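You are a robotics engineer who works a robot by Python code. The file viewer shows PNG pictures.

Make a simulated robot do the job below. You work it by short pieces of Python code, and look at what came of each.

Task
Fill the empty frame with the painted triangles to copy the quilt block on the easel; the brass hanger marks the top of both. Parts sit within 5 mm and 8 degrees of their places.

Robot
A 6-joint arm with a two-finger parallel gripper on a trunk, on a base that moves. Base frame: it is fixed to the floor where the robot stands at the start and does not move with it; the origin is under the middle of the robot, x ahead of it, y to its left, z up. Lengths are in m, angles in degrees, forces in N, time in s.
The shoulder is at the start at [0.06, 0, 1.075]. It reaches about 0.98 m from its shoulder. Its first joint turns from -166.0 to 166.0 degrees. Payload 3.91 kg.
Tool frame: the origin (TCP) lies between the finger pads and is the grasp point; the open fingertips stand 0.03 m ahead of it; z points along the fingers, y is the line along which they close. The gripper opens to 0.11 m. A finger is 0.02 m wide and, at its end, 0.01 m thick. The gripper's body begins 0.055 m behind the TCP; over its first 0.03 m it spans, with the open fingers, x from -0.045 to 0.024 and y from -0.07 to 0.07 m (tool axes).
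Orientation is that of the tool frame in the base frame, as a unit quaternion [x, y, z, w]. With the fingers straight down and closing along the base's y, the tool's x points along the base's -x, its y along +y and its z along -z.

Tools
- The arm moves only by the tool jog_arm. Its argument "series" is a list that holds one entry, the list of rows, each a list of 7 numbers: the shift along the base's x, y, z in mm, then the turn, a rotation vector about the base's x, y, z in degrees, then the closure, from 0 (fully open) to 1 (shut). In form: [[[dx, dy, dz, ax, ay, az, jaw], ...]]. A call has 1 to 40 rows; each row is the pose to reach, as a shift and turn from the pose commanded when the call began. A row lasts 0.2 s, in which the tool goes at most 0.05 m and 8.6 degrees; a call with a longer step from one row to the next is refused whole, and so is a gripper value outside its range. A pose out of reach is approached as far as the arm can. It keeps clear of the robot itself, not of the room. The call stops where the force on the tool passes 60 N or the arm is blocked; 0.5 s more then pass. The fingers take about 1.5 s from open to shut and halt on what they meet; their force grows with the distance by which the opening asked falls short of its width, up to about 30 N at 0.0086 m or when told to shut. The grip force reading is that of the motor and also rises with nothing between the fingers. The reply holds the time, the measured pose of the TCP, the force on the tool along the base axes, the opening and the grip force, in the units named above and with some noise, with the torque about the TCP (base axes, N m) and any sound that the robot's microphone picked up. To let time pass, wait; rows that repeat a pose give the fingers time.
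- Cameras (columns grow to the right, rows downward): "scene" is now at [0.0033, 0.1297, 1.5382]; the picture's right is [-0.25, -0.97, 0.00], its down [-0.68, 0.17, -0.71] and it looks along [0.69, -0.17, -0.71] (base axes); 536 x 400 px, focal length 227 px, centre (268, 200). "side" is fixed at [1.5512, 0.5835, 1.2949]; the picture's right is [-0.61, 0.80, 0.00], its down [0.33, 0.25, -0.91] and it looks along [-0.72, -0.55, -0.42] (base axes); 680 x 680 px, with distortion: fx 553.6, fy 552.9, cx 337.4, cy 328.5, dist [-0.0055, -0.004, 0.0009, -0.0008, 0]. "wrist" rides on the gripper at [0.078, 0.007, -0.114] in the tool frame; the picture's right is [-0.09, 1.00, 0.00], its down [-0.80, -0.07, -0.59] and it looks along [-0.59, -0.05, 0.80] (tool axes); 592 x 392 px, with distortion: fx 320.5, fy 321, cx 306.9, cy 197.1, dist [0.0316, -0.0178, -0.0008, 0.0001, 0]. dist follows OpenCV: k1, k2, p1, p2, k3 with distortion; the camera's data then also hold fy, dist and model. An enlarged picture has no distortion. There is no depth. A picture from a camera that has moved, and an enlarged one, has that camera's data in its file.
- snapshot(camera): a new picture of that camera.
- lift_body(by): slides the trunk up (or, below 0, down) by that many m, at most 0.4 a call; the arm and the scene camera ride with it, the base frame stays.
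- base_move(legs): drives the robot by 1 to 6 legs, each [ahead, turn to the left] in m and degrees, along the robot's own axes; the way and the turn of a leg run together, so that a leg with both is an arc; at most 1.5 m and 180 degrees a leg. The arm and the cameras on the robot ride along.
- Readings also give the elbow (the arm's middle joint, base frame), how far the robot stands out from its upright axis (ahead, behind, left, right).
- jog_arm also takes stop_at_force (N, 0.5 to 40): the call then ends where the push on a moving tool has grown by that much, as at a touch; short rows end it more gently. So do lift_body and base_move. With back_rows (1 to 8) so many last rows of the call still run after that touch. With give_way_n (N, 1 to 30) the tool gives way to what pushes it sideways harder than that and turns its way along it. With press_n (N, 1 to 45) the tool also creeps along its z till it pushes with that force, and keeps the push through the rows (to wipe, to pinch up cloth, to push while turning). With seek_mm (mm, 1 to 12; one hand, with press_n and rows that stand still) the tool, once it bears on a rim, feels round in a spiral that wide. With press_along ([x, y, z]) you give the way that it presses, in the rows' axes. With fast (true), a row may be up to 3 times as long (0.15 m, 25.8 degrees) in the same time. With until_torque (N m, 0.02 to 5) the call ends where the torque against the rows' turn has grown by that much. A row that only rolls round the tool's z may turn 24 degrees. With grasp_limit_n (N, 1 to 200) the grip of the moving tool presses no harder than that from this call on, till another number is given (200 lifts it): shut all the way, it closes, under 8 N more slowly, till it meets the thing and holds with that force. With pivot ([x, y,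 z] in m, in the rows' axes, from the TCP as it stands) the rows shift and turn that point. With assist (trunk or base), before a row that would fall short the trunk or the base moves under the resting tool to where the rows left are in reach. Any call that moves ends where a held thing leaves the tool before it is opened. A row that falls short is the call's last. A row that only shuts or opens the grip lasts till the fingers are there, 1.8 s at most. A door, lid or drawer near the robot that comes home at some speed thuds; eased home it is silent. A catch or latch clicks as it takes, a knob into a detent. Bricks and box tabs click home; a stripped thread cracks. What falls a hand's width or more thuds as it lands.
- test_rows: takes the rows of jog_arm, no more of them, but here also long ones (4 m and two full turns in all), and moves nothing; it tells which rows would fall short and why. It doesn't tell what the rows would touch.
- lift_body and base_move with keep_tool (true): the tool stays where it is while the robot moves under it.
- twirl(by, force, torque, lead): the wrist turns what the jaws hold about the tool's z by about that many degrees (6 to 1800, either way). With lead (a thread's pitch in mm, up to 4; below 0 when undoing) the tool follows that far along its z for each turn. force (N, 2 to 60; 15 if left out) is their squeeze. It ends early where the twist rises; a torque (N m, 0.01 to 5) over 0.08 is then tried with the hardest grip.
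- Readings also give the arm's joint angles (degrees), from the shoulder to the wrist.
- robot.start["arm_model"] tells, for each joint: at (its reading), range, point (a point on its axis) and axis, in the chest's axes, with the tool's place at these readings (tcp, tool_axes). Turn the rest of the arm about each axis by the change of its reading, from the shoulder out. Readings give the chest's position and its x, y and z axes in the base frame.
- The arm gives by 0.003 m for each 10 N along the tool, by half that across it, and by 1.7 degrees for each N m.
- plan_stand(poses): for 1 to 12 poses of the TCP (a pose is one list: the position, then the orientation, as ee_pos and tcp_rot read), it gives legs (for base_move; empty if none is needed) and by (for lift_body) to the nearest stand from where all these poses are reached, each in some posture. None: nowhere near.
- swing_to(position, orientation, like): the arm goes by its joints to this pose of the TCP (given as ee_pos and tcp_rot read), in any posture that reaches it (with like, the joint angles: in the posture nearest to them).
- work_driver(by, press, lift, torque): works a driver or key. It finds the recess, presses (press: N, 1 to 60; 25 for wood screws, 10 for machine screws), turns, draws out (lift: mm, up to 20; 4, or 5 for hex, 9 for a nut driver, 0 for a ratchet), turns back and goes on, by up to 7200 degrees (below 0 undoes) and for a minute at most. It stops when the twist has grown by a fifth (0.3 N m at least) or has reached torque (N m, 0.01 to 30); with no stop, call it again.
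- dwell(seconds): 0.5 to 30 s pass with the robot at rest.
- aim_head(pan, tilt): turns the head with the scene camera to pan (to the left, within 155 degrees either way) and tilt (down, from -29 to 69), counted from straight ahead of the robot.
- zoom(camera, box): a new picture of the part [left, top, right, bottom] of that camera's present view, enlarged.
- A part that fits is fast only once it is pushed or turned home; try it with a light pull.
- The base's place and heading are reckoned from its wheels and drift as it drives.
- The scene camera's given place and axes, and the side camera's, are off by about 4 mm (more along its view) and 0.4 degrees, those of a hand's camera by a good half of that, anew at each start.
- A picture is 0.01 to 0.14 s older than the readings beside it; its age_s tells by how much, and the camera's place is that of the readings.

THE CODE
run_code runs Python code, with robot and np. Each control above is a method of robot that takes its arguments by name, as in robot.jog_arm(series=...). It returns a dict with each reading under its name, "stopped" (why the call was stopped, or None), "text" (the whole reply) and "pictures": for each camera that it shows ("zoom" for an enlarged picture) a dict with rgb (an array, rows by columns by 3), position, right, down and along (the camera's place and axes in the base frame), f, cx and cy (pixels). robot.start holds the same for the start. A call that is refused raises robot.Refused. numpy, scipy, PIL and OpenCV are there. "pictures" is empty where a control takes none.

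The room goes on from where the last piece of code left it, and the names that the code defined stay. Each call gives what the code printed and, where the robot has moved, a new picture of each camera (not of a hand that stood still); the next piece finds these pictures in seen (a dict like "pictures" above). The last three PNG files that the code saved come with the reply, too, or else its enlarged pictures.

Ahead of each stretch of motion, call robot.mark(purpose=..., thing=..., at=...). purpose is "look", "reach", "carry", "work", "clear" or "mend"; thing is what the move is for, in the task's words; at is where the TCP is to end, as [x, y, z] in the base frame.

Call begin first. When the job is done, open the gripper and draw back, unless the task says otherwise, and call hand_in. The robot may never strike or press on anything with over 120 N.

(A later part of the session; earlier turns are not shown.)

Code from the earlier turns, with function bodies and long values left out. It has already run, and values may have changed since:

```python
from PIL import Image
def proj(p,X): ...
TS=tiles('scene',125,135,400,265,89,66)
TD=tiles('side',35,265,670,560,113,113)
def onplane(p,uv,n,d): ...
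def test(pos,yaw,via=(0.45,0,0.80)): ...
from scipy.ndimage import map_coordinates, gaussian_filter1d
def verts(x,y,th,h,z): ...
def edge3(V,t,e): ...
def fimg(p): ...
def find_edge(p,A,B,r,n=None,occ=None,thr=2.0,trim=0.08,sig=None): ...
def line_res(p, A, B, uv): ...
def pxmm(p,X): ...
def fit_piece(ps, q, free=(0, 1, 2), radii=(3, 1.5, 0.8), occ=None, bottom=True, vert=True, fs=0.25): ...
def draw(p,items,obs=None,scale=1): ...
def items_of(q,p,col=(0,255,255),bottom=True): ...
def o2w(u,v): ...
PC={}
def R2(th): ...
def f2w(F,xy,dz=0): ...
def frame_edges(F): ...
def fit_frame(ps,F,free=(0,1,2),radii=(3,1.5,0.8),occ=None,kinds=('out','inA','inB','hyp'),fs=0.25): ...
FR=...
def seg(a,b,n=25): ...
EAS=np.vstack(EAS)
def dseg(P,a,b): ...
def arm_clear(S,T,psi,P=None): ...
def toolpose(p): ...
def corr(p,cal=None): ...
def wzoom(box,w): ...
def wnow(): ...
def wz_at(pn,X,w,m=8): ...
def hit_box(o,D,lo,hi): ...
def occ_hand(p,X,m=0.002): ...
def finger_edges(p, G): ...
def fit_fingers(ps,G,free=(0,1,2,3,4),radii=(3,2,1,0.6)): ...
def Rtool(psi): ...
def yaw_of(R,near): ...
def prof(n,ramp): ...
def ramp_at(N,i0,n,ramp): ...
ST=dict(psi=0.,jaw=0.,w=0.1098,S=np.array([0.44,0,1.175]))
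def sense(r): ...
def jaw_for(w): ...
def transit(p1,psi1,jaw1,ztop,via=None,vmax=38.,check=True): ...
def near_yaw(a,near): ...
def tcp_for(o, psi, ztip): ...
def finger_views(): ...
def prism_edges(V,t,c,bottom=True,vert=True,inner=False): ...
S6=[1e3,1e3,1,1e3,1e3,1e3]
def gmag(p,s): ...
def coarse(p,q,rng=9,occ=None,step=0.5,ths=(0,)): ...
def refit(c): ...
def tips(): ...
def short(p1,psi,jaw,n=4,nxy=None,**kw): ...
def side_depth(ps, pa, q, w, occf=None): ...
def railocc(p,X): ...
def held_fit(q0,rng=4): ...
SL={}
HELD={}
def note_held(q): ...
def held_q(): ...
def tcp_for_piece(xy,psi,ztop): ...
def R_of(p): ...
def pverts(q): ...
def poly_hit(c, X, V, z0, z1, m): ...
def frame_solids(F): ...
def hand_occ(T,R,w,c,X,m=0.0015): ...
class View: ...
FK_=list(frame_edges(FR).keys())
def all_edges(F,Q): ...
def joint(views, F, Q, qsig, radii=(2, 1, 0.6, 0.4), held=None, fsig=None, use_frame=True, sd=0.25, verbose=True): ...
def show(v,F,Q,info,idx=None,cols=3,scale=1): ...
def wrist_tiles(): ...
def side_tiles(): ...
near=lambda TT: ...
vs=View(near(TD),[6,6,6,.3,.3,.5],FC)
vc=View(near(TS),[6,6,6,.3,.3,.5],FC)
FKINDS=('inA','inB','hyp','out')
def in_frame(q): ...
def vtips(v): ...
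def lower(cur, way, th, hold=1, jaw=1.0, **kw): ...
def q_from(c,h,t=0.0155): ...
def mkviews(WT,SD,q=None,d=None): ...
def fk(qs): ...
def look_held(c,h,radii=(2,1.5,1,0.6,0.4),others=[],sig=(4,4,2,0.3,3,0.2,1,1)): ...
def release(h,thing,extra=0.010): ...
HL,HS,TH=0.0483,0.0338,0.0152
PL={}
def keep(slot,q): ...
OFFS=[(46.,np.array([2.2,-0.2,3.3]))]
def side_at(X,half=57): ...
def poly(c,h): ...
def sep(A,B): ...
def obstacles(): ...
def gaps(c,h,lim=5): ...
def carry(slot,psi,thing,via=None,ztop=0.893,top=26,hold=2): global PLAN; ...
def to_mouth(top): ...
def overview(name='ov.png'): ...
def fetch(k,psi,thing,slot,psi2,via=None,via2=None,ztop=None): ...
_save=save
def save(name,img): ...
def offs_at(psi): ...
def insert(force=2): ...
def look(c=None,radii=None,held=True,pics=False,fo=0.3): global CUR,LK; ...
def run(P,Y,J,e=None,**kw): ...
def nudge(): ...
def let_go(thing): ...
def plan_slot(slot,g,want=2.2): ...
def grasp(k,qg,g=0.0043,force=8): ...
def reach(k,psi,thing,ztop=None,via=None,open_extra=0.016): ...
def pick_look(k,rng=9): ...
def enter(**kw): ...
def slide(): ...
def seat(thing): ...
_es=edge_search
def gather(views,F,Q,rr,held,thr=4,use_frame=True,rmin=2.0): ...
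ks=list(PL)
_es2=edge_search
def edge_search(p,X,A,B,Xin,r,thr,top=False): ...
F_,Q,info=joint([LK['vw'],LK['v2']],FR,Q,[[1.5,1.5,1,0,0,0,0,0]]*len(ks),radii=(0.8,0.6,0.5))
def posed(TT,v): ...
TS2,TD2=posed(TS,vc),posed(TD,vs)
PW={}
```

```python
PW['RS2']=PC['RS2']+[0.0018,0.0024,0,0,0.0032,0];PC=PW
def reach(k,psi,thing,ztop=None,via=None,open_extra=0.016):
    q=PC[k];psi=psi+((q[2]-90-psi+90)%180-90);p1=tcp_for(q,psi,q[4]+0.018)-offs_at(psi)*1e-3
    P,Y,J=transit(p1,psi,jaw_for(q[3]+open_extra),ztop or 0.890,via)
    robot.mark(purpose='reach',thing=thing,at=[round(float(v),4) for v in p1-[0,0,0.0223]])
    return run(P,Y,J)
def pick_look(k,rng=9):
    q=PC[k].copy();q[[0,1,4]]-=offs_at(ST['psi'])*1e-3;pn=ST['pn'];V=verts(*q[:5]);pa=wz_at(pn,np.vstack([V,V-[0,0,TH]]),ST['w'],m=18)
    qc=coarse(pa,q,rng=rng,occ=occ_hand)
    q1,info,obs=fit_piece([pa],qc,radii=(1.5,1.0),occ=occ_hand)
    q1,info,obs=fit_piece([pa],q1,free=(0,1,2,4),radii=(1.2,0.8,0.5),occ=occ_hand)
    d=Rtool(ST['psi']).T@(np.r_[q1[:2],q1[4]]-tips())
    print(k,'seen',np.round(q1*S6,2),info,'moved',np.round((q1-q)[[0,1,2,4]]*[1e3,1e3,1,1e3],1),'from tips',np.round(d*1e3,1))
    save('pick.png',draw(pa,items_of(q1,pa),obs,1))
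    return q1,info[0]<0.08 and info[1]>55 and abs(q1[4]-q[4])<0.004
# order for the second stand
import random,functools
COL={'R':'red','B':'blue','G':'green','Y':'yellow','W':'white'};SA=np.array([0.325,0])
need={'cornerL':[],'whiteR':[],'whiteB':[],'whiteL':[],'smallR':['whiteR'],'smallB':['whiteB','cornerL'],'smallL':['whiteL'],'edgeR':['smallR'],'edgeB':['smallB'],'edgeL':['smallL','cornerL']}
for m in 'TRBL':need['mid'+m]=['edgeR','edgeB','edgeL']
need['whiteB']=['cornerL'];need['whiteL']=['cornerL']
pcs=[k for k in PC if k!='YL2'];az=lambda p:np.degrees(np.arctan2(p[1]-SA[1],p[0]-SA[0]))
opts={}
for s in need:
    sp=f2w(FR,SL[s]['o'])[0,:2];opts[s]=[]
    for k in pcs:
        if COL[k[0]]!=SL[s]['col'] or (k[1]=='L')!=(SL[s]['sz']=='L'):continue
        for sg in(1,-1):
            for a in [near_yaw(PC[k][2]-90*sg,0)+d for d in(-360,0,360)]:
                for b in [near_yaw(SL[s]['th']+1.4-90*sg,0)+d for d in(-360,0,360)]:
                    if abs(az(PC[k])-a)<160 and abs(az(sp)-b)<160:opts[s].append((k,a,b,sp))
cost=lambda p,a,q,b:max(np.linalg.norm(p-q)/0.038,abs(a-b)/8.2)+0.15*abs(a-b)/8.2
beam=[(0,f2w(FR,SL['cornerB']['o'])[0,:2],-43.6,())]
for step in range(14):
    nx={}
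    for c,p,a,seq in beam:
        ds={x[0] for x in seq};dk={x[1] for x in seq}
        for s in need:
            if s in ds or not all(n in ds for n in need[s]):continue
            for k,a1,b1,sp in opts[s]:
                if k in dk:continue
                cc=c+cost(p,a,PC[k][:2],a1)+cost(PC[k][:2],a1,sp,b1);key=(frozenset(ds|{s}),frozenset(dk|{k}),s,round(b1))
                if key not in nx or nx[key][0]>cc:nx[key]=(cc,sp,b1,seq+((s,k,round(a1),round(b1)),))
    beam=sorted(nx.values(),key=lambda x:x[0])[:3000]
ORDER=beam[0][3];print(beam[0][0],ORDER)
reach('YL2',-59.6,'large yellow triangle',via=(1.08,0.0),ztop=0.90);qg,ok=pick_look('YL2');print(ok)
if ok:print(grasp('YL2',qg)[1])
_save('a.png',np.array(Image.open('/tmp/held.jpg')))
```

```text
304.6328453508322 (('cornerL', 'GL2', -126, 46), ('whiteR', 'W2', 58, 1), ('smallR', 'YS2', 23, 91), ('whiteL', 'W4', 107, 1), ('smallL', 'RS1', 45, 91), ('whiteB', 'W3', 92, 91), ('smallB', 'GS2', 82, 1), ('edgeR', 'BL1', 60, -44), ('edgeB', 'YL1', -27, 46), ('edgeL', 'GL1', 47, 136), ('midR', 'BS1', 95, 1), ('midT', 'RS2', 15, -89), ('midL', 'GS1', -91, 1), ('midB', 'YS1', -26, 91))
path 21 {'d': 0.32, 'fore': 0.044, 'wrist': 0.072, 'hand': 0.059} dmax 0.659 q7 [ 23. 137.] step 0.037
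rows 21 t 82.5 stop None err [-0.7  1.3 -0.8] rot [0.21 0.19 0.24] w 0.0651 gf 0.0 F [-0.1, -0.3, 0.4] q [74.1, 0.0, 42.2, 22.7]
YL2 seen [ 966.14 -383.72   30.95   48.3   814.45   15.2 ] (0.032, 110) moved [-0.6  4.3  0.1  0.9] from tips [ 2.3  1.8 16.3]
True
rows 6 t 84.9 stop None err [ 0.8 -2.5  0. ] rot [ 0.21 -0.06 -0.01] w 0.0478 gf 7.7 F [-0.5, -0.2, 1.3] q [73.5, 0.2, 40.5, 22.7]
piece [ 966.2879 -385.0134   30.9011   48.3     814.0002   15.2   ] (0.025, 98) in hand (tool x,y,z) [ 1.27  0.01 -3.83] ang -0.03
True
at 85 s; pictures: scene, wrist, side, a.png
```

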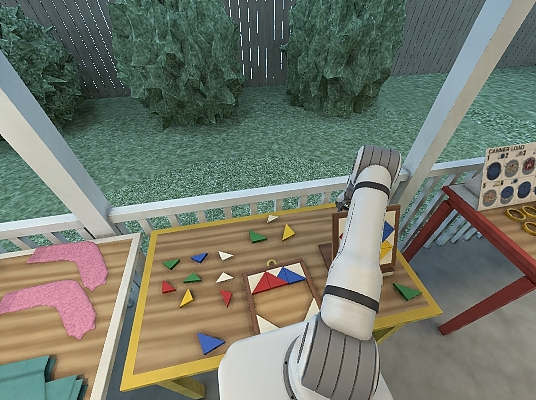

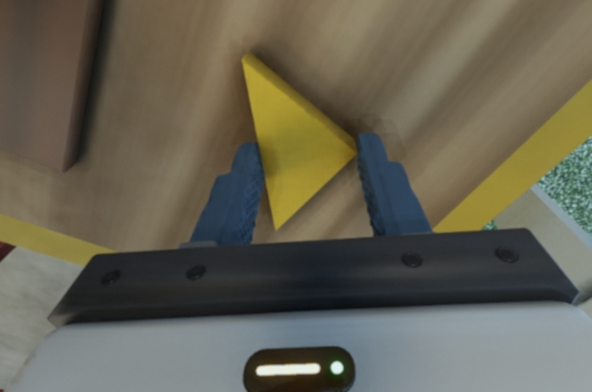

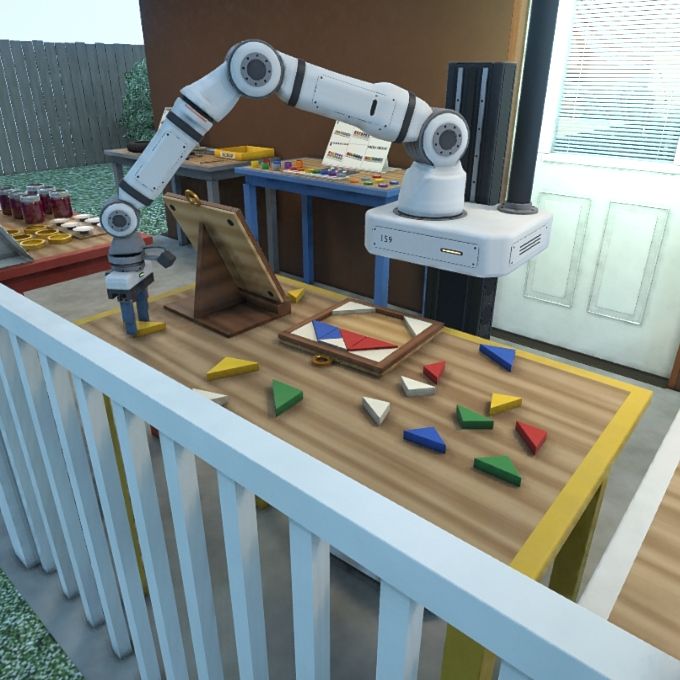

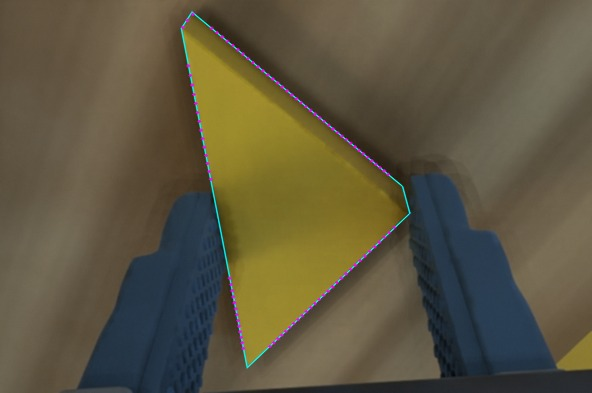

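```python
del PC['YL2']
PLAN=plan_slot('cornerB',-HELD['d'][2]*1e3);psi=near_yaw(PLAN['th']+FR[2]-HELD['a'],-44);o=offs_at(psi)*1e-3
pf=tcp_for_piece(f2w(FR,PLAN['ent']*1e-3)[0,:2],psi,FR[3]+0.034)-o
P,Y,J=transit(pf+[0.115,0,0],psi,1.0,0.90,via=(1.06,0.02))
robot.mark(purpose='carry',thing='large yellow triangle',at=[round(float(v),4) for v in pf-[0,0,0.028]])
run(P,Y,np.ones(len(P)))
r=robot.base_move(legs=[[-0.117,0]]);sense(r);print(r['stopped'],r['robot x, y, heading'],r['gripper_width'],ST['S'],(ST['T']-pf)*1e3,r['joint angles'])
n_off=len(OFFS);look(radii=(5,4,3,2,1.3));overview();print(offs_at(psi),o*1e3)
```

```text
cornerB target [-53.4 -53.4] {'rim2': 1.07, 'wc2': 0.32, 'rim3': 1.07} entry [-52.  -52.1] clear 2.23 release top 5.3
path 20 {'d': 0.336, 'fore': 0.037, 'wrist': 0.071, 'hand': 0.06} dmax 0.661 q7 [23. 41.] step 0.037
rows 20 t 89.2 stop None err [1.3 0.2 1. ] rot [ 0.05 -0.15 -0.28] w 0.0481 gf 8.1 F [0.2, 0.1, -0.3] q [139.6, 2.8, 0.1, 31.6]
None [0.2694, 0.0011, 0.2] 0.0481 [0.3259 0.0008 1.1752] [1.9006 0.5989 1.9643] [9.6, 40.1, 0.0, 139.6, 2.7, 0.2, 31.7]
 at [-52.69 -53.04  44.67  35.47] se [0.21 0.23 0.23 0.16] n [104, 133] med [0.1, 0.08] vx [-3.3  3.5  3.5 -0.1  0.2 -0.2] side [-0.1  -0.03  0.  ] z 35.47 tilt [-0.07 -0.07] in hand [ 0.91  0.01 -3.01] tips z 32.46 gaps {'rim2': 1.88, 'wc2': 0.8, 'rim3': 1.33} others {}
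[-1.1141  4.4457  3.1961] [-0.3407  4.8014  3.1431]
at 91 s; pictures: scene, wrist, side, ov.png
```

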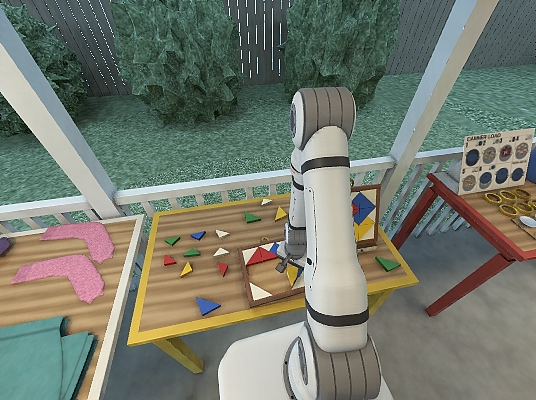

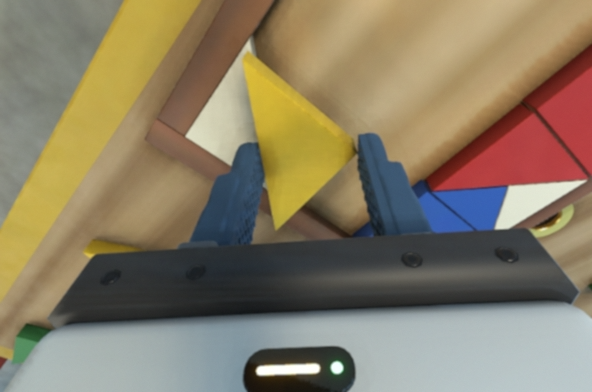

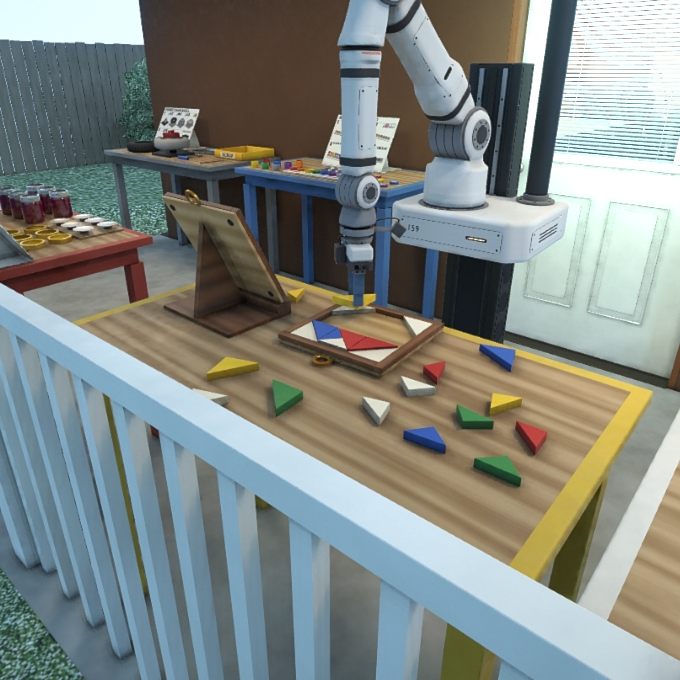

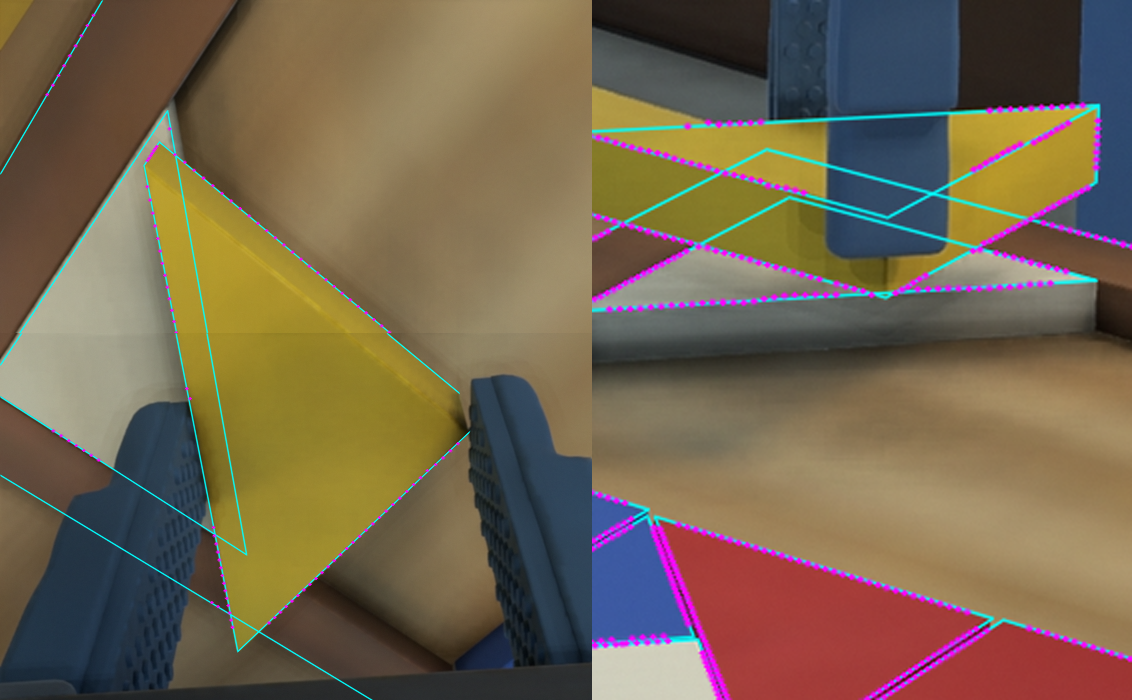

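```python
OFFS=[(p,o+[-2.5,-1.2,0]) for p,o in OFFS[:n_off]]+OFFS[n_off:]
_ps=plan_slot
def plan_slot(slot,g,want=2.8):
    P=_ps(slot,g,want);P['zr']=max(P['zr'],5.7);return P
PLAN=plan_slot('cornerB',3.8)
seat('large yellow triangle')
```

```text
cornerB target [-53.4 -53.4] {'rim2': 1.07, 'wc2': 0.32, 'rim3': 1.07} entry [-51.6 -51.6] clear 2.86 release top 5.3
rows 5 t 92.1 stop None err [-0.5 -0.  -1.1] rot [-0.02 -0.05  0.02] w 0.0481 gf 7.8 F [0.1, 0.2, -0.2] q [138.2, -0.1, -3.5, 34.4]
 at [-51.28 -50.9   45.21   6.41] se [0.17 0.19 0.22 0.16] n [129, 131] med [0.06, 0.07] vx [-2.2  4.1  4.3 -0.1  0.2 -0. ] side [-0.12 -0.03 -0.  ] z 6.41 tilt [-0.24  0.1 ] in hand [ 1.12  0.01 -3.47] tips z 2.94 gaps {'rim2': 3.13, 'wc2': 3.41} others {}
rows 3 t 92.8 stop None err [1.7 0.9 2.2] rot [ 0.01 -0.17 -0.22] w 0.0481 gf 8.0 F [0.2, -0.3, -0.6] q [138.3, -0.1, -3.7, 34.5]
 at [-53.07 -53.3   44.75   6.17] se [0.2  0.24 0.23 0.18] n [132, 128] med [0.06, 0.08] vx [-3.7  3.3  2.9  0.   0.  -0.1] side [-0.13 -0.04 -0.  ] z 6.17 tilt [-0.16 -0.05] in hand [ 0.97  0.04 -3.13] tips z 3.04 gaps {'rim2': 1.47, 'wc2': 0.41, 'rim3': 1.09} others {}
 off target [0.33 0.1 ] dz 0.47
rows 1 t 93.5 stop None err [-0.4 -0.4 -0.5] rot [ 0.01 -0.16  0.01] w 0.0579 gf 0.0 F [-0.7, 0.1, -0.4] q [138.4, -0.2, -3.8, 34.4]
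 at [-53.54 -53.48  45.09   4.95] se [0.2  0.26 0.24 0.17] n [152, 121] med [0.07, 0.08] vx [-3.7  3.4  3.   0.   0.1 -0.1] side [-0.13 -0.03 -0.01] z 4.77 tilt [-0.18  0.14] in hand [ 1.11  0.14 -2.19] tips z 2.68 gaps {'rim2': 0.91, 'wc2': 0.09, 'rim3': 1.02} others {}
 shift on release (to apex, along) [-0.46  0.2 ] from nominal [-1.04 -0.98]
seated True
at 94 s; pictures: scene, wrist, side, ov.png
```

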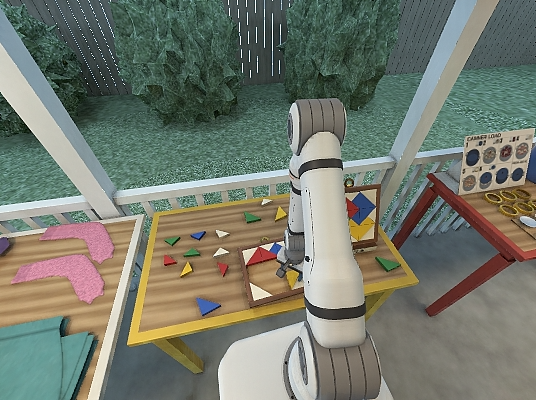

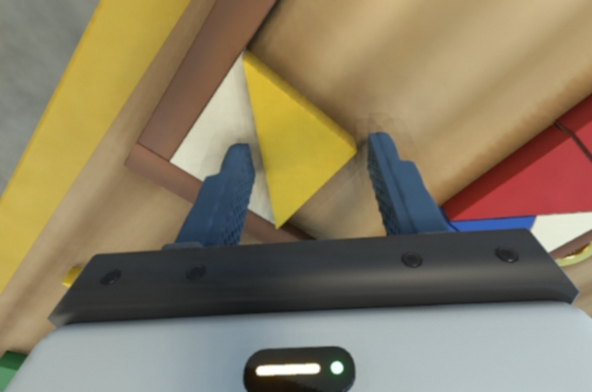

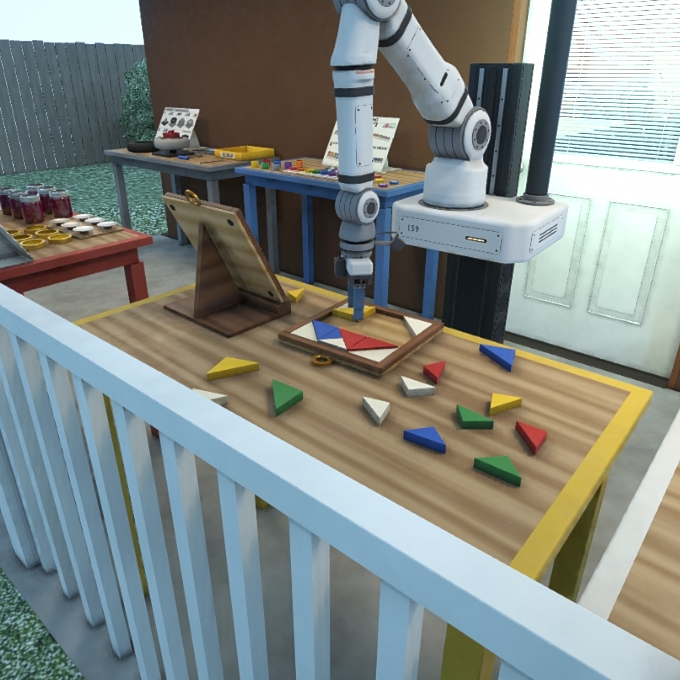

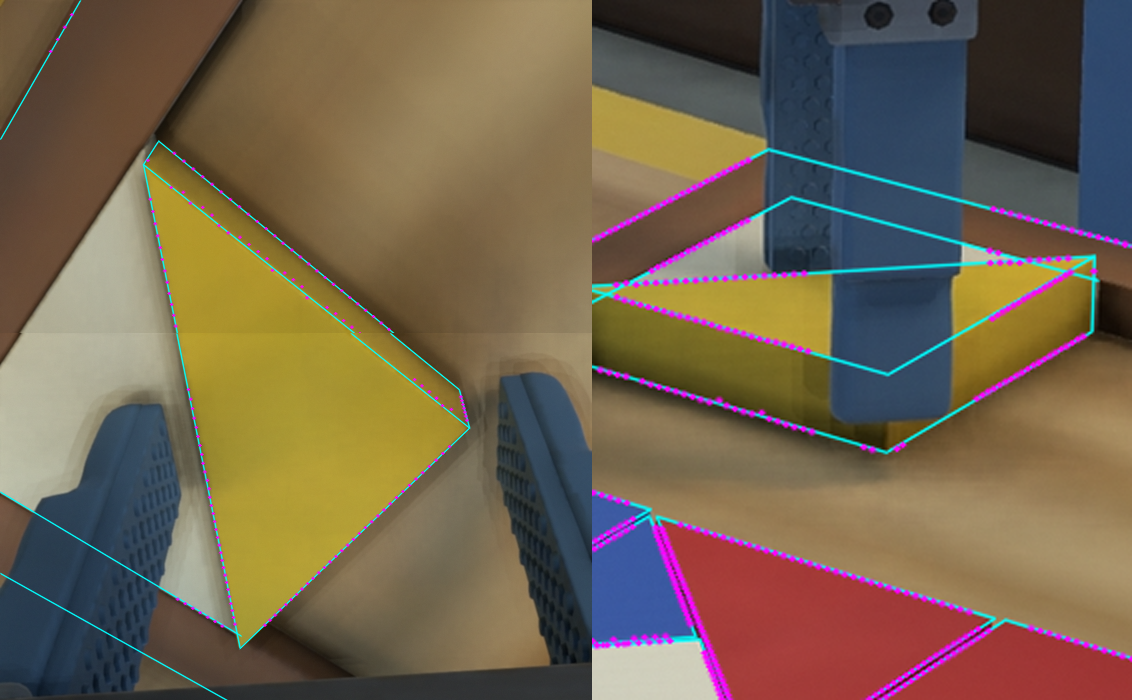

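```python
def name_of(k):return ('large ' if k[1]=='L' else 'small ')+COL[k[0]]+' triangle'
def fetch(k,psi,thing,slot,psi2,via=None,via2=None,ztop=None):
    reach(k,psi,thing,via=via,ztop=ztop);qg,ok=pick_look(k)
    if not ok:print('LOOK FAILED');_save('a.png',np.array(Image.open('/tmp/pick.jpg')));return False
    r,ok=grasp(k,qg)
    if not ok:print('GRIP ODD');_save('a.png',np.array(Image.open('/tmp/held.jpg')));return False
    carry(slot,psi2,thing,via=via2,ztop=ztop or 0.890,hold=1);look();del PC[k];overview()
    n0=[int(((LK['info']['oj']==0)&(LK['info']['vi']==v)).sum()) for v in(0,1)]
    return n0[0]>45 and n0[1]>20 and np.abs(LK['d']-HELD['d']*1e3).max()<1.5 and np.abs(LK['raw'][6:]).max()<1.5 and np.median(np.abs(LK['info']['r'][LK['info']['vi']==0]))<0.15
def do(i,**kw):
    slot,k,a,b=ORDER[i]
    if not fetch(k,a,name_of(k),slot,b,**kw):print('CHECK HOVER');return False
    return seat(name_of(k))
do(0)
```

```text
path 17 {'d': 0.336, 'fore': 0.141, 'wrist': 0.124, 'hand': 0.041} dmax 0.529 q7 [34. 67.] step 0.036
rows 17 t 97.3 stop None err [-0.9 -0.5 -3.4] rot [-0.01  0.01  0.03] w 0.0645 gf 0.0 F [0.3, -0.7, -0.5] q [105.2, -0.1, 22.9, 67.2]
GL2 seen [ 592.71 -444.19  144.21   48.3   810.54   15.2 ] (0.068, 105) moved [-1.1  1.2  0.2 -3. ] from tips [ 1.2 -1.2 17.6]
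rows 6 t 100.0 stop None err [-0.1 -1.2  0.8] rot [ 0.04  0.04 -0.21] w 0.0479 gf 8.7 F [-0.1, -0.3, 1.6] q [104.4, -0.1, 21.1, 67.2]
piece [ 593.4333 -444.2061  143.8722   48.3     812.9087   15.2   ] (0.045, 89) in hand (tool x,y,z) [ 1.4  -0.01 -5.83] ang -0.13
cornerL target [-53.4  53.4] {'rim1': 1.07, 'wc1': 0.32, 'rim2': 1.07} entry [-51.6  51.6] clear 2.86 release top 6.5
path 28 {'d': 0.323, 'fore': 0.134, 'wrist': 0.117, 'hand': 0.048} dmax 0.532 q7 [-37.  67.] step 0.023
rows 29 t 106.1 stop None err [1.6 2.9 1.8] rot [0.02 0.05 0.28] w 0.0477 gf 8.2 F [-0.5, -0.1, -0.8] q [139.3, -7.5, -1.2, -29.5]
[-9.5, 41.8, 0.0, 139.3, -7.5, -1.2, -29.5]
 at [-51.26  54.31 -44.79  27.3 ] se [0.17 0.17 0.17 0.14] n [101, 132] med [0.16, 0.09] vx [-2.5 -1.3  3.5 -0.  -0.2 -0. ] side [-0.11 -0.03  0.  ] z 27.3 tilt [0.04 0.11] in hand [ 1.18 -0.11 -5.08] tips z 22.22 gaps {'rim1': 0.09, 'wc1': 1.01, 'rim2': 3.28} others {}
CHECK HOVER
at 106 s; pictures: scene, wrist, side, ov.png
```

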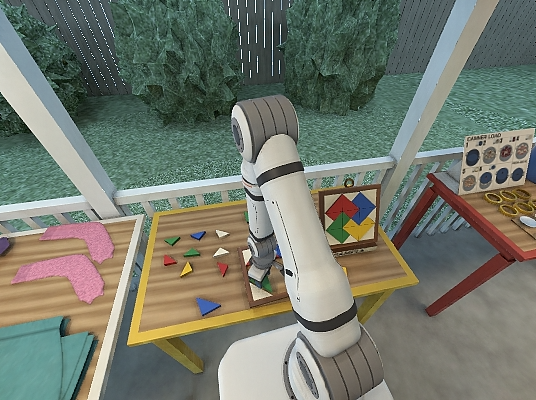

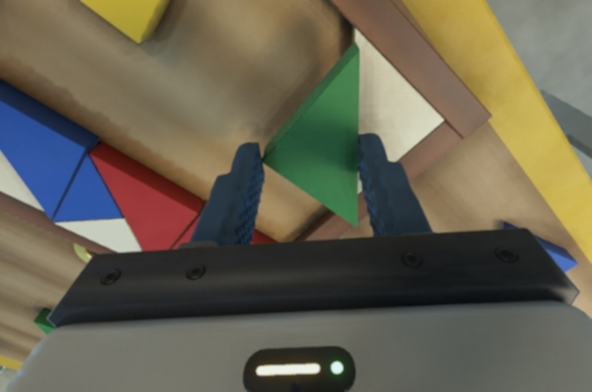

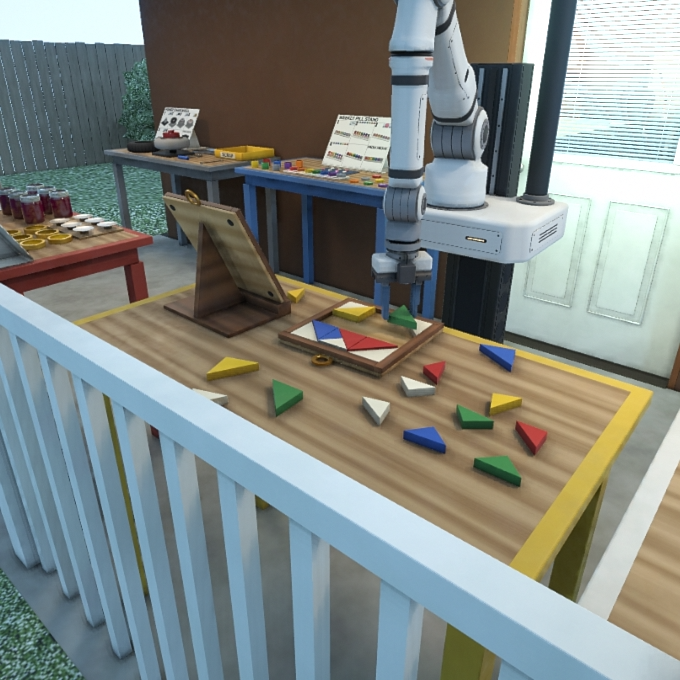

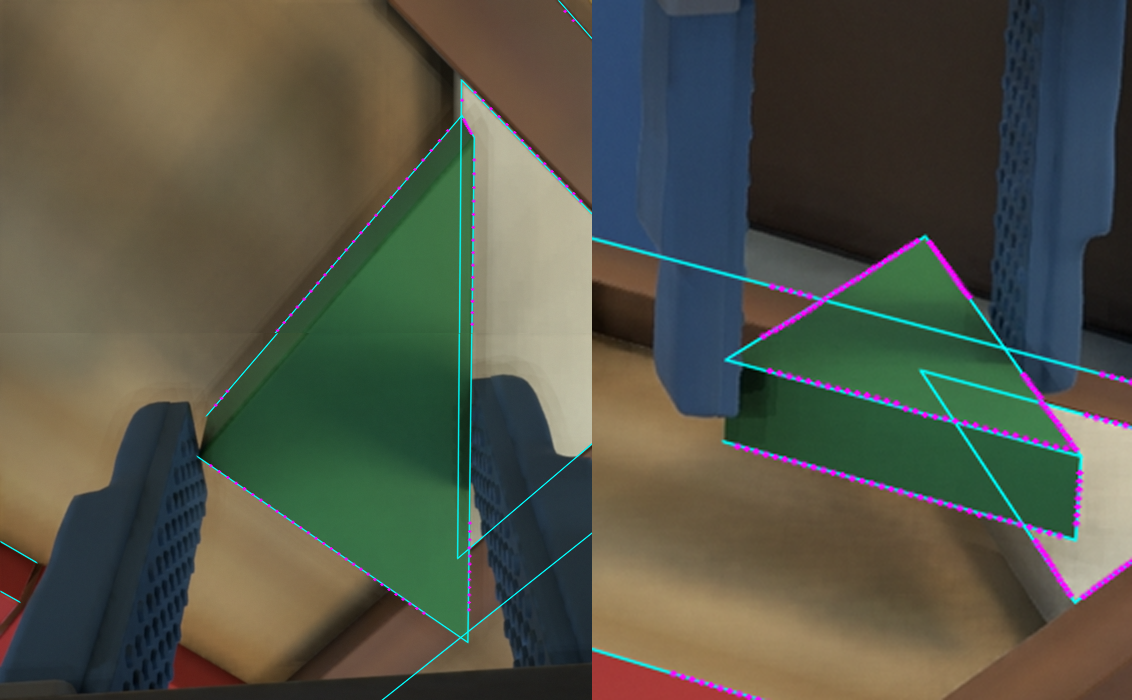

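```python
def fetch(k,psi,thing,slot,psi2,via=None,via2=None,ztop=None):
    reach(k,psi,thing,via=via,ztop=ztop);qg,ok=pick_look(k)
    if not ok:print('LOOK FAILED');_save('a.png',np.array(Image.open('/tmp/pick.jpg')));return False
    r,ok=grasp(k,qg)
    if not ok:print('GRIP ODD');_save('a.png',np.array(Image.open('/tmp/held.jpg')));return False
    carry(slot,psi2,thing,via=via2,ztop=ztop or 0.890,hold=1);look();del PC[k];overview()
    n0=[int(((LK['info']['oj']==0)&(LK['info']['vi']==v)).sum()) for v in(0,1)]
    return n0[0]>45 and n0[1]>20 and np.abs(LK['d']-HELD['d']*1e3).max()<1.5 and np.abs(LK['raw'][6:]).max()<1.5 and np.median(np.abs(LK['info']['r'][LK['info']['vi']==0]))<0.22
def pick_look(k,rng=9):
    q=PC[k].copy();q[[0,1,4]]-=offs_at(ST['psi'])*1e-3;pn=ST['pn'];V=verts(*q[:5]);pa=wz_at(pn,np.vstack([V,V-[0,0,TH]]),ST['w'],m=18)
    qc=coarse(pa,q,rng=rng,occ=occ_hand)
    q1,info,obs=fit_piece([pa],qc,radii=(1.5,1.0),occ=occ_hand)
    q1,info,obs=fit_piece([pa],q1,free=(0,1,2,4),radii=(1.2,0.8,0.5),occ=occ_hand)
    d=Rtool(ST['psi']).T@(np.r_[q1[:2],q1[4]]-tips())
    print(k,'seen',np.round(q1*S6,2),info,'moved',np.round((q1-q)[[0,1,2,4]]*[1e3,1e3,1,1e3],1),'from tips',np.round(d*1e3,1))
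    save('pick.png',draw(pa,items_of(q1,pa),obs,1))
    return q1,info[0]<0.1 and info[1]>55 and abs(q1[4]-q[4])<0.0045
if seat('large green triangle'):
    _save('first.png',np.array(Image.open('ov.png'))[::2,::2]);do(1)
```

```text
rows 5 t 107.5 stop None err [-1.1 -1.3 -1.6] rot [0.02 0.01 0.15] w 0.0477 gf 8.6 F [-0.5, 0.2, -0.3] q [138.3, -2.2, -3.9, -35.3]
 at [-51.34  51.75 -44.81   6.39] se [0.15 0.15 0.17 0.13] n [129, 125] med [0.09, 0.09] vx [-1.1  0.2  4.4  0.1 -0.1 -0. ] side [-0.11 -0.02  0.  ] z 6.39 tilt [ 0.06 -0.05] in hand [ 1.17 -0.02 -5.14] tips z 1.25 gaps {'rim1': 2.66, 'wc1': 2.78, 'rim2': 3.19} others {}
rows 2 t 108.3 stop None err [ 0.1 -0.5  0.9] rot [ 0.08  0.04 -0.36] w 0.0477 gf 8.3 F [0.2, 0.1, -0.4] q [138.6, -2.0, -4.1, -34.8]
 at [-53.31  52.52 -45.28   6.9 ] se [0.17 0.16 0.18 0.14] n [127, 124] med [0.13, 0.09] vx [-1.1 -0.3  3.9 -0.  -0.2  0. ] side [-0.09 -0.02  0.01] z 6.9 tilt [-0.04  0.  ] in hand [ 1.11 -0.06 -5.07] tips z 1.83 gaps {'rim1': 2.04, 'wc1': 0.76, 'rim2': 1.07} others {}
 off target [ 0.09 -0.88] dz 0.37
rows 1 t 109.1 stop None err [ 0.1  0.1 -0.2] rot [0.07 0.04 0.01] w 0.0576 gf 0.1 F [-0.1, -0.3, 1.5] q [138.6, -2.0, -4.1, -34.8]
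 at [-53.39  52.52 -45.13   5.  ] se [0.17 0.17 0.19 0.13] n [152, 129] med [0.1, 0.09] vx [-1.3 -0.4  4.1 -0.  -0.2 -0.1] side [-0.08 -0.01  0.  ] z 5.01 tilt [ 0.17 -0.01] in hand [ 1.1  -0.06 -3.16] tips z 1.8 gaps {'rim1': 1.99, 'wc1': 0.84, 'rim2': 1.05} others {}
 shift on release (to apex, along) [-0.05 -0.05] from nominal [-0.89  0.02]
seated True
path 14 {'d': 0.334, 'fore': 0.255, 'wrist': 0.238, 'hand': 0.188} dmax 0.625 q7 [-41. -36.] step 0.038
rows 14 t 112.4 stop None err [-0.8 -0.2  0.7] rot [0.07 0.05 0.32] w 0.0515 gf 0.0 F [0.2, 0.5, -0.1] q [83.4, 0.2, 36.7, -41.3]
W2 seen [911.13 187.24 148.53  33.8  814.41  15.2 ] (0.02, 105) moved [-2.6 -2.4  0.1  0.9] from tips [ 2.8  0.3 17.7]
rows 6 t 114.7 stop None err [ 0.9  0.2 -1.3] rot [ 0.12  0.33 -0.22] w 0.0334 gf 7.2 F [-0.6, 0.4, 0.3] q [82.7, 0.3, 35.3, -41.1]
piece [911.93   187.6094 148.4516  33.8    813.3348  15.2   ] (0.012, 87) in hand (tool x,y,z) [-0.14  0.01 -4.47] ang 0.15
whiteR target [ -0.  -88.5] {'cornerR': 1.54, 'cornerB': 2.58, 'wc2': 1.56, 'rim3': 0.3, 'wc3': 1.56} entry [ -0.5 -86.8] clear 2.0 release top 5.3
path 16 {'d': 0.394, 'fore': 0.119, 'wrist': 0.102, 'hand': 0.044} dmax 0.626 q7 [-41. -14.] step 0.034
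rows 17 t 118.2 stop None err [-1.  -0.2  1.8] rot [-0.13 -0.1   0.18] w 0.0334 gf 7.5 F [-0.3, 0.7, 0.0] q [130.0, -1.5, 6.8, -12.8]
[13.0, 43.2, 0.0, 130.0, -1.5, 6.8, -12.8]
 at [ -0.35 -87.38  90.15  26.77] se [0.25 0.2  0.32 0.22] n [71, 63] med [0.07, 0.08] vx [-2.3  0.7  2.5 -0.   0.  -0.1] side [-0.11 -0.01 -0.  ] z 26.77 tilt [ 0.06 -0.04] in hand [-0.34  0.   -4.18] tips z 22.59 gaps {'cornerR': 1.75, 'cornerB': 2.11, 'wc2': 2.07, 'rim3': 1.33, 'wc3': 2.62} others {}
rows 4 t 119.4 stop None err [-0.3  0.2 -1.2] rot [ 0.12  0.04 -0.03] w 0.0334 gf 7.9 F [-0.5, -0.4, -0.6] q [129.0, 0.8, 4.6, -14.8]
 at [ -0.62 -85.84  90.06   6.  ] se [0.27 0.21 0.39 0.25] n [84, 36] med [0.07, 0.08] vx [-1.8  1.3  3.4  0.  -0.  -0. ] side [-0.07  0.01 -0.  ] z 6.0 tilt [ 0.05 -0.24] in hand [-0.15  0.07 -4.28] tips z 1.72 gaps {'cornerR': 2.09, 'cornerB': 1.77, 'wc2': 2.98, 'rim3': 2.92} others {}
rows 2 t 120.0 stop None err [2.4 0.4 0.8] rot [ 0.1  -0.03  0.  ] w 0.0334 gf 7.4 F [-0.5, 0.8, -1.0] q [128.7, 0.9, 4.7, -15.2]
 at [  0.49 -88.56  90.07   5.69] se [0.29 0.21 0.39 0.25] n [86, 35] med [0.07, 0.08] vx [-3.8  0.8  2.6  0.   0.   0. ] side [-0.08  0.   -0.  ] z 5.69 tilt [ 0.09 -0.22] in hand [-0.18  0.04 -4.28] tips z 1.41 gaps {'cornerR': 1.19, 'cornerB': 2.9, 'wc2': 1.84, 'rim3': 0.19, 'wc3': 1.18} others {}
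 off target [ 0.49 -0.06] dz -0.01
rows 1 t 120.6 stop None err [ 0.2  0.  -0.3] rot [ 0.1  -0.02  0.01] w 0.0435 gf 0.0 F [0.8, 0.4, 0.7] q [128.7, 0.8, 4.7, -15.2]
 at [  0.66 -88.52  89.95   4.99] se [0.27 0.19 0.37 0.2 ] n [109, 56] med [0.05, 0.08] vx [-3.7  0.8  2.6  0.   0.   0. ] side [-0.1  -0.01  0.  ] z 4.93 tilt [-0.08  0.  ] in hand [-0.15  0.11 -3.82] tips z 1.12 gaps {'cornerR': 1.12, 'cornerB': 3.01, 'wc2': 2.02, 'rim3': 0.25, 'wc3': 1.06} others {}
 shift on release (to apex, along) [ 0.04 -0.17] from nominal [ 0.66 -1.02]
seated True
at 121 s; pictures: scene, wrist, side, first.png, ov.png
```

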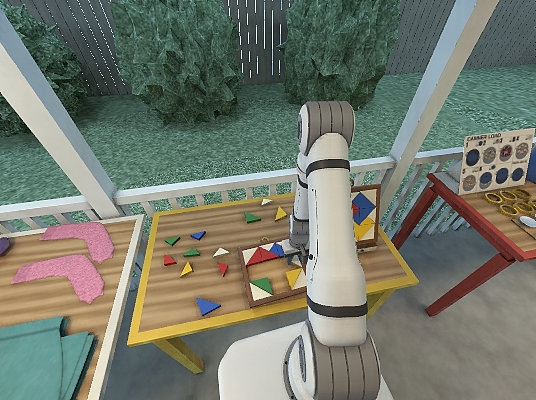

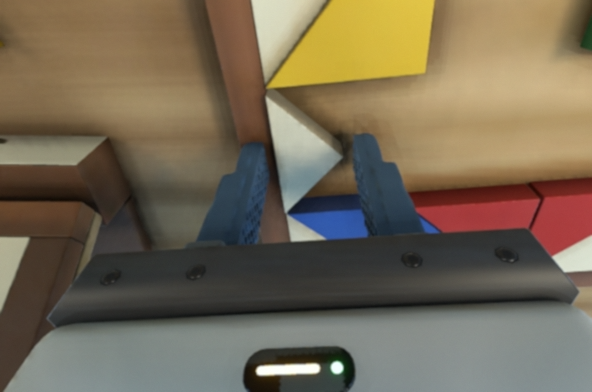

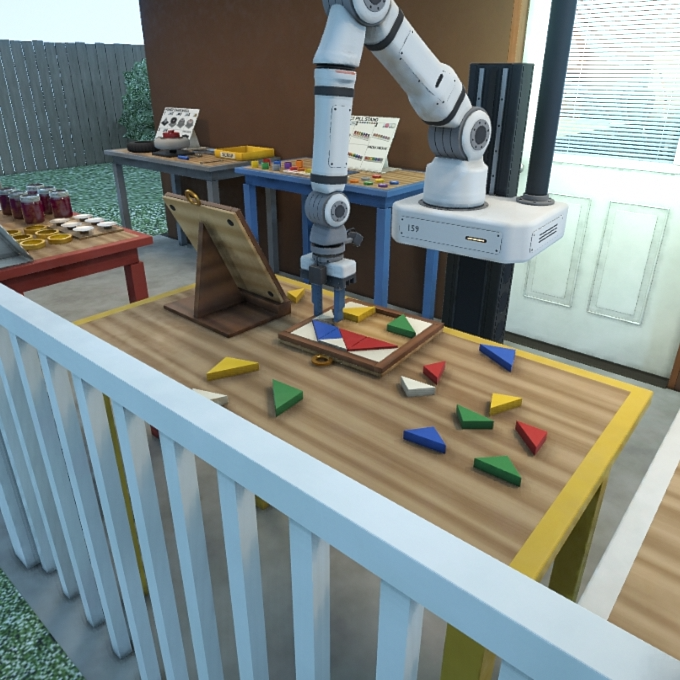

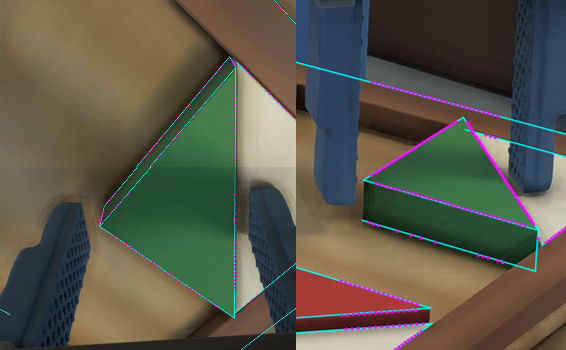

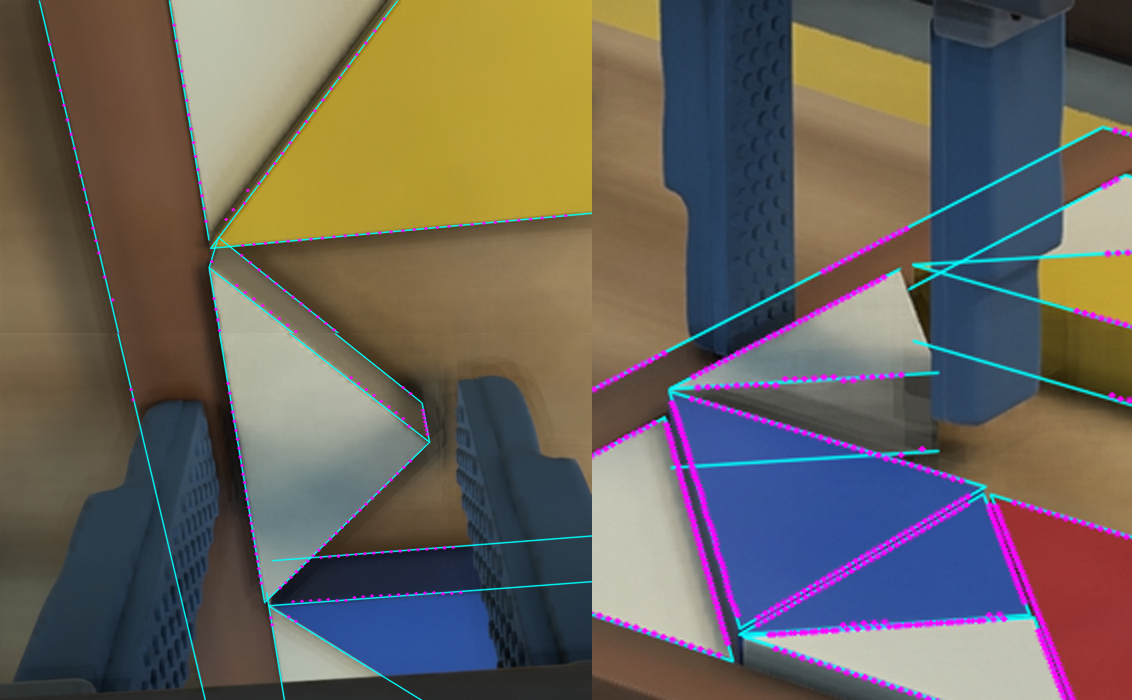

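```python
do(2,via=(0.615,-0.12),via2=(0.61,-0.11))
```

```text
path 12 {'d': 0.354, 'fore': 0.113, 'wrist': 0.096, 'hand': 0.033} dmax 0.407 q7 [-64. -14.] step 0.034
rows 12 t 123.6 stop None err [-2.1 -0.9 -0.2] rot [ 0.01 -0.27  0.05] w 0.0525 gf 0.1 F [0.4, -1.1, -0.3] q [128.3, 2.0, 6.6, -66.9]
YS2 seen [ 622.47 -256.42  -66.68   33.8   814.71   15.2 ] (0.022, 104) moved [-1.3 -0.1 -0.1  1.1] from tips [-1.   0.4 16.6]
rows 6 t 125.8 stop None err [1.1 0.4 0.1] rot [ 0.19 -0.04 -0.02] w 0.0331 gf 5.7 F [-0.2, 0.0, 0.0] q [127.0, 2.5, 4.7, -67.0]
piece [ 622.6742 -256.3959  -66.6393   33.8     815.0172   15.2   ] (0.016, 78) in hand (tool x,y,z) [ 0.99 -0.08 -4.49] ang 0.07
smallR target [-18.7 -71. ] {'cornerB': 0.57, 'whiteR': 2.15, 'wc2': 0.71, 'rim3': 0.9} entry [-16.5 -67.9] clear 2.77 release top 10.2
path 15 {'d': 0.343, 'fore': 0.122, 'wrist': 0.105, 'hand': 0.033} dmax 0.411 q7 [-102.  -64.] step 0.024
rows 16 t 129.2 stop None err [-1.6  1.9 -0.1] rot [ 0.2   0.04 -0.19] w 0.0333 gf 5.9 F [0.6, 0.2, -0.4] q [133.5, 1.6, 4.0, -103.0]
[10.5, 42.6, 0.0, 133.5, 1.6, 4.0, -103.0]
 at [-17.67 -66.13  -0.31  25.98] se [0.22 0.22 0.37 0.27] n [67, 55] med [0.06, 0.08] vx [ 1.9 -1.6  3.9 -0.  -0.3 -0. ] side [-0.08  0.01  0.  ] z 25.98 tilt [0.2  0.03] in hand [ 0.81 -0.16 -3.77] tips z 22.21 gaps {'cornerB': 1.31} others {}
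rows 5 t 130.4 stop None err [ 0.6 -2.3  0.6] rot [0.09 0.06 0.19] w 0.0333 gf 5.9 F [0.9, 0.1, 0.3] q [132.5, 2.2, 2.5, -104.4]
 at [-16.74 -68.1    0.17  10.85] se [0.26 0.37 0.39 0.27] n [42, 47] med [0.05, 0.08] vx [ 1.2  0.4  3.4 -0.  -0.2 -0.1] side [-0.06  0.01  0.01] z 10.85 tilt [-0.29  0.01] in hand [ 0.57 -0.04 -3.81] tips z 7.04 gaps {'cornerB': 2.46, 'whiteR': 2.94} others {}
rows 3 t 131.2 stop None err [0.3 0.5 0.2] rot [0.14 0.05 0.14] w 0.0333 gf 5.7 F [-0.6, -0.2, -0.8] q [132.6, 2.6, 2.2, -105.3]
 at [-18.62 -71.19   0.08  10.01] se [0.28 0.38 0.41 0.27] n [40, 43] med [0.06, 0.08] vx [ 1.1 -0.5  3.  -0.1 -0.3 -0. ] side [-0.03  0.02  0.01] z 10.01 tilt [-0.47  0.1 ] in hand [ 0.47  0.04 -3.82] tips z 6.19 gaps {'cornerB': 0.46, 'whiteR': 2.32, 'wc2': 0.64, 'rim3': 0.69} others {}
 off target [ 0.08 -0.19] dz -0.18
rows 1 t 131.8 stop None err [-0.9  1.3 -0.5] rot [ 0.2   0.07 -0.18] w 0.0429 gf 0.2 F [0.5, 0.3, -1.0] q [132.6, 2.6, 2.2, -105.0]
 at [-17.32 -71.32   0.29   4.99] se [0.18 0.21 0.38 0.24] n [79, 67] med [0.05, 0.09] vx [ 2.2 -1.8  3.3 -0.1 -0.2 -0.1] side [-0.02  0.02  0.01] z 4.88 tilt [-0.16  0.25] in hand [ 0.48 -1.1   1.1 ] tips z 5.97 gaps {'cornerB': 1.9, 'whiteR': 1.07, 'wc2': 1.65, 'rim3': 0.5} others {}
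 shift on release (to apex, along) [ 1.3  -0.13] from nominal [ 0.18 -1.32]
seated True
at 132 s; pictures: scene, wrist, side, ov.png
```

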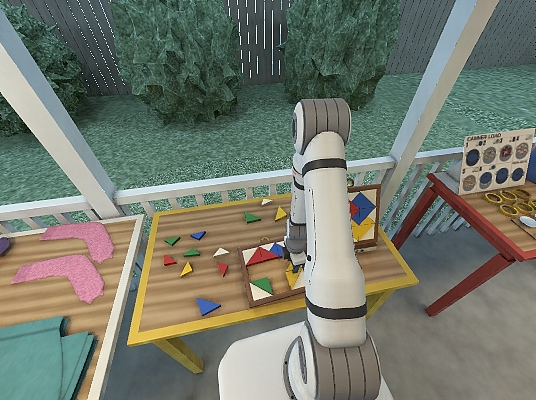

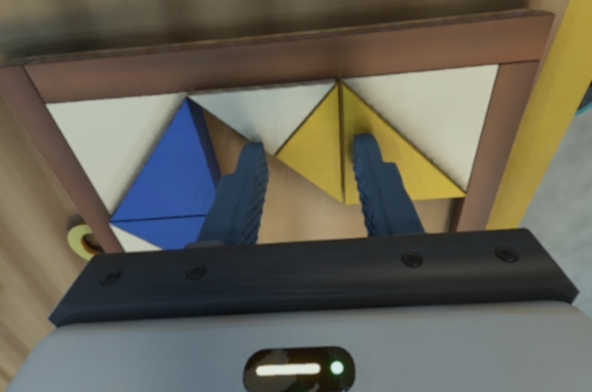

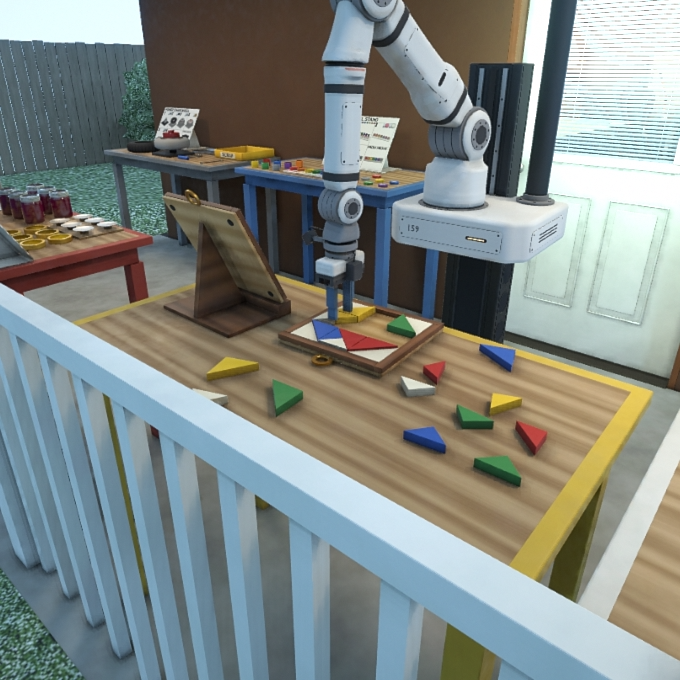

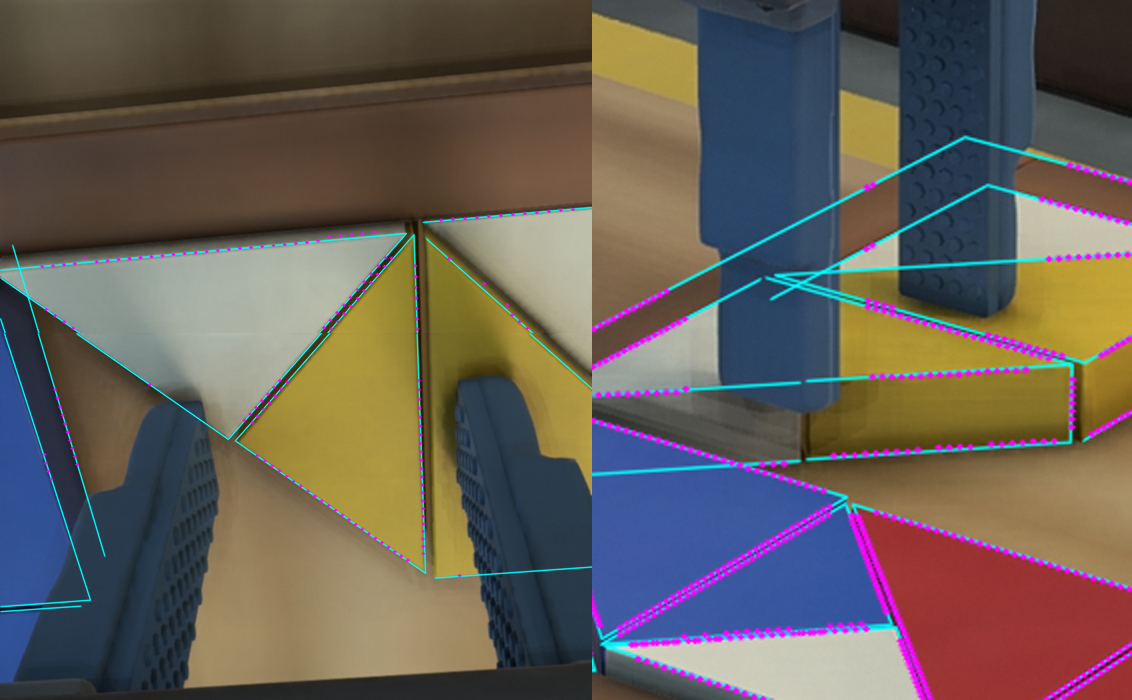

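```python
EAS0=EAS.copy()
reach('W4',107,'small white triangle',via=(0.84,0.08));qg,ok=pick_look('W4');print(ok)
pz=robot.zoom(camera='side',box=[120,280,300,460])['pictures']['zoom']
pw=wzoom([296,0,592,250],ST['w'])
_save('a.png',np.hstack([pz['rgb'],np.vstack([pw['rgb'],np.zeros((680-len(pw['rgb']),592,3),np.uint8)])]))
```

```text
path 18 {'d': 0.371, 'fore': 0.14, 'wrist': 0.123, 'hand': 0.073} dmax 0.753 q7 [-112.  -97.] step 0.035
rows 18 t 135.9 stop None err [-0.4 -0.3 -0. ] rot [-0.02  0.02 -0.09] w 0.0499 gf 0.0 F [-0.2, -0.3, 0.8] q [37.1, -0.1, 62.5, -111.5]
W4 seen [1064.57  -52.84   17.26   33.8   815.08   15.2 ] (0.016, 103) moved [-3.3 -0.1 -0.1  1.6] from tips [-1.1  2.7 16.4]
True
at 136 s; pictures: scene, wrist, side, a.png
```

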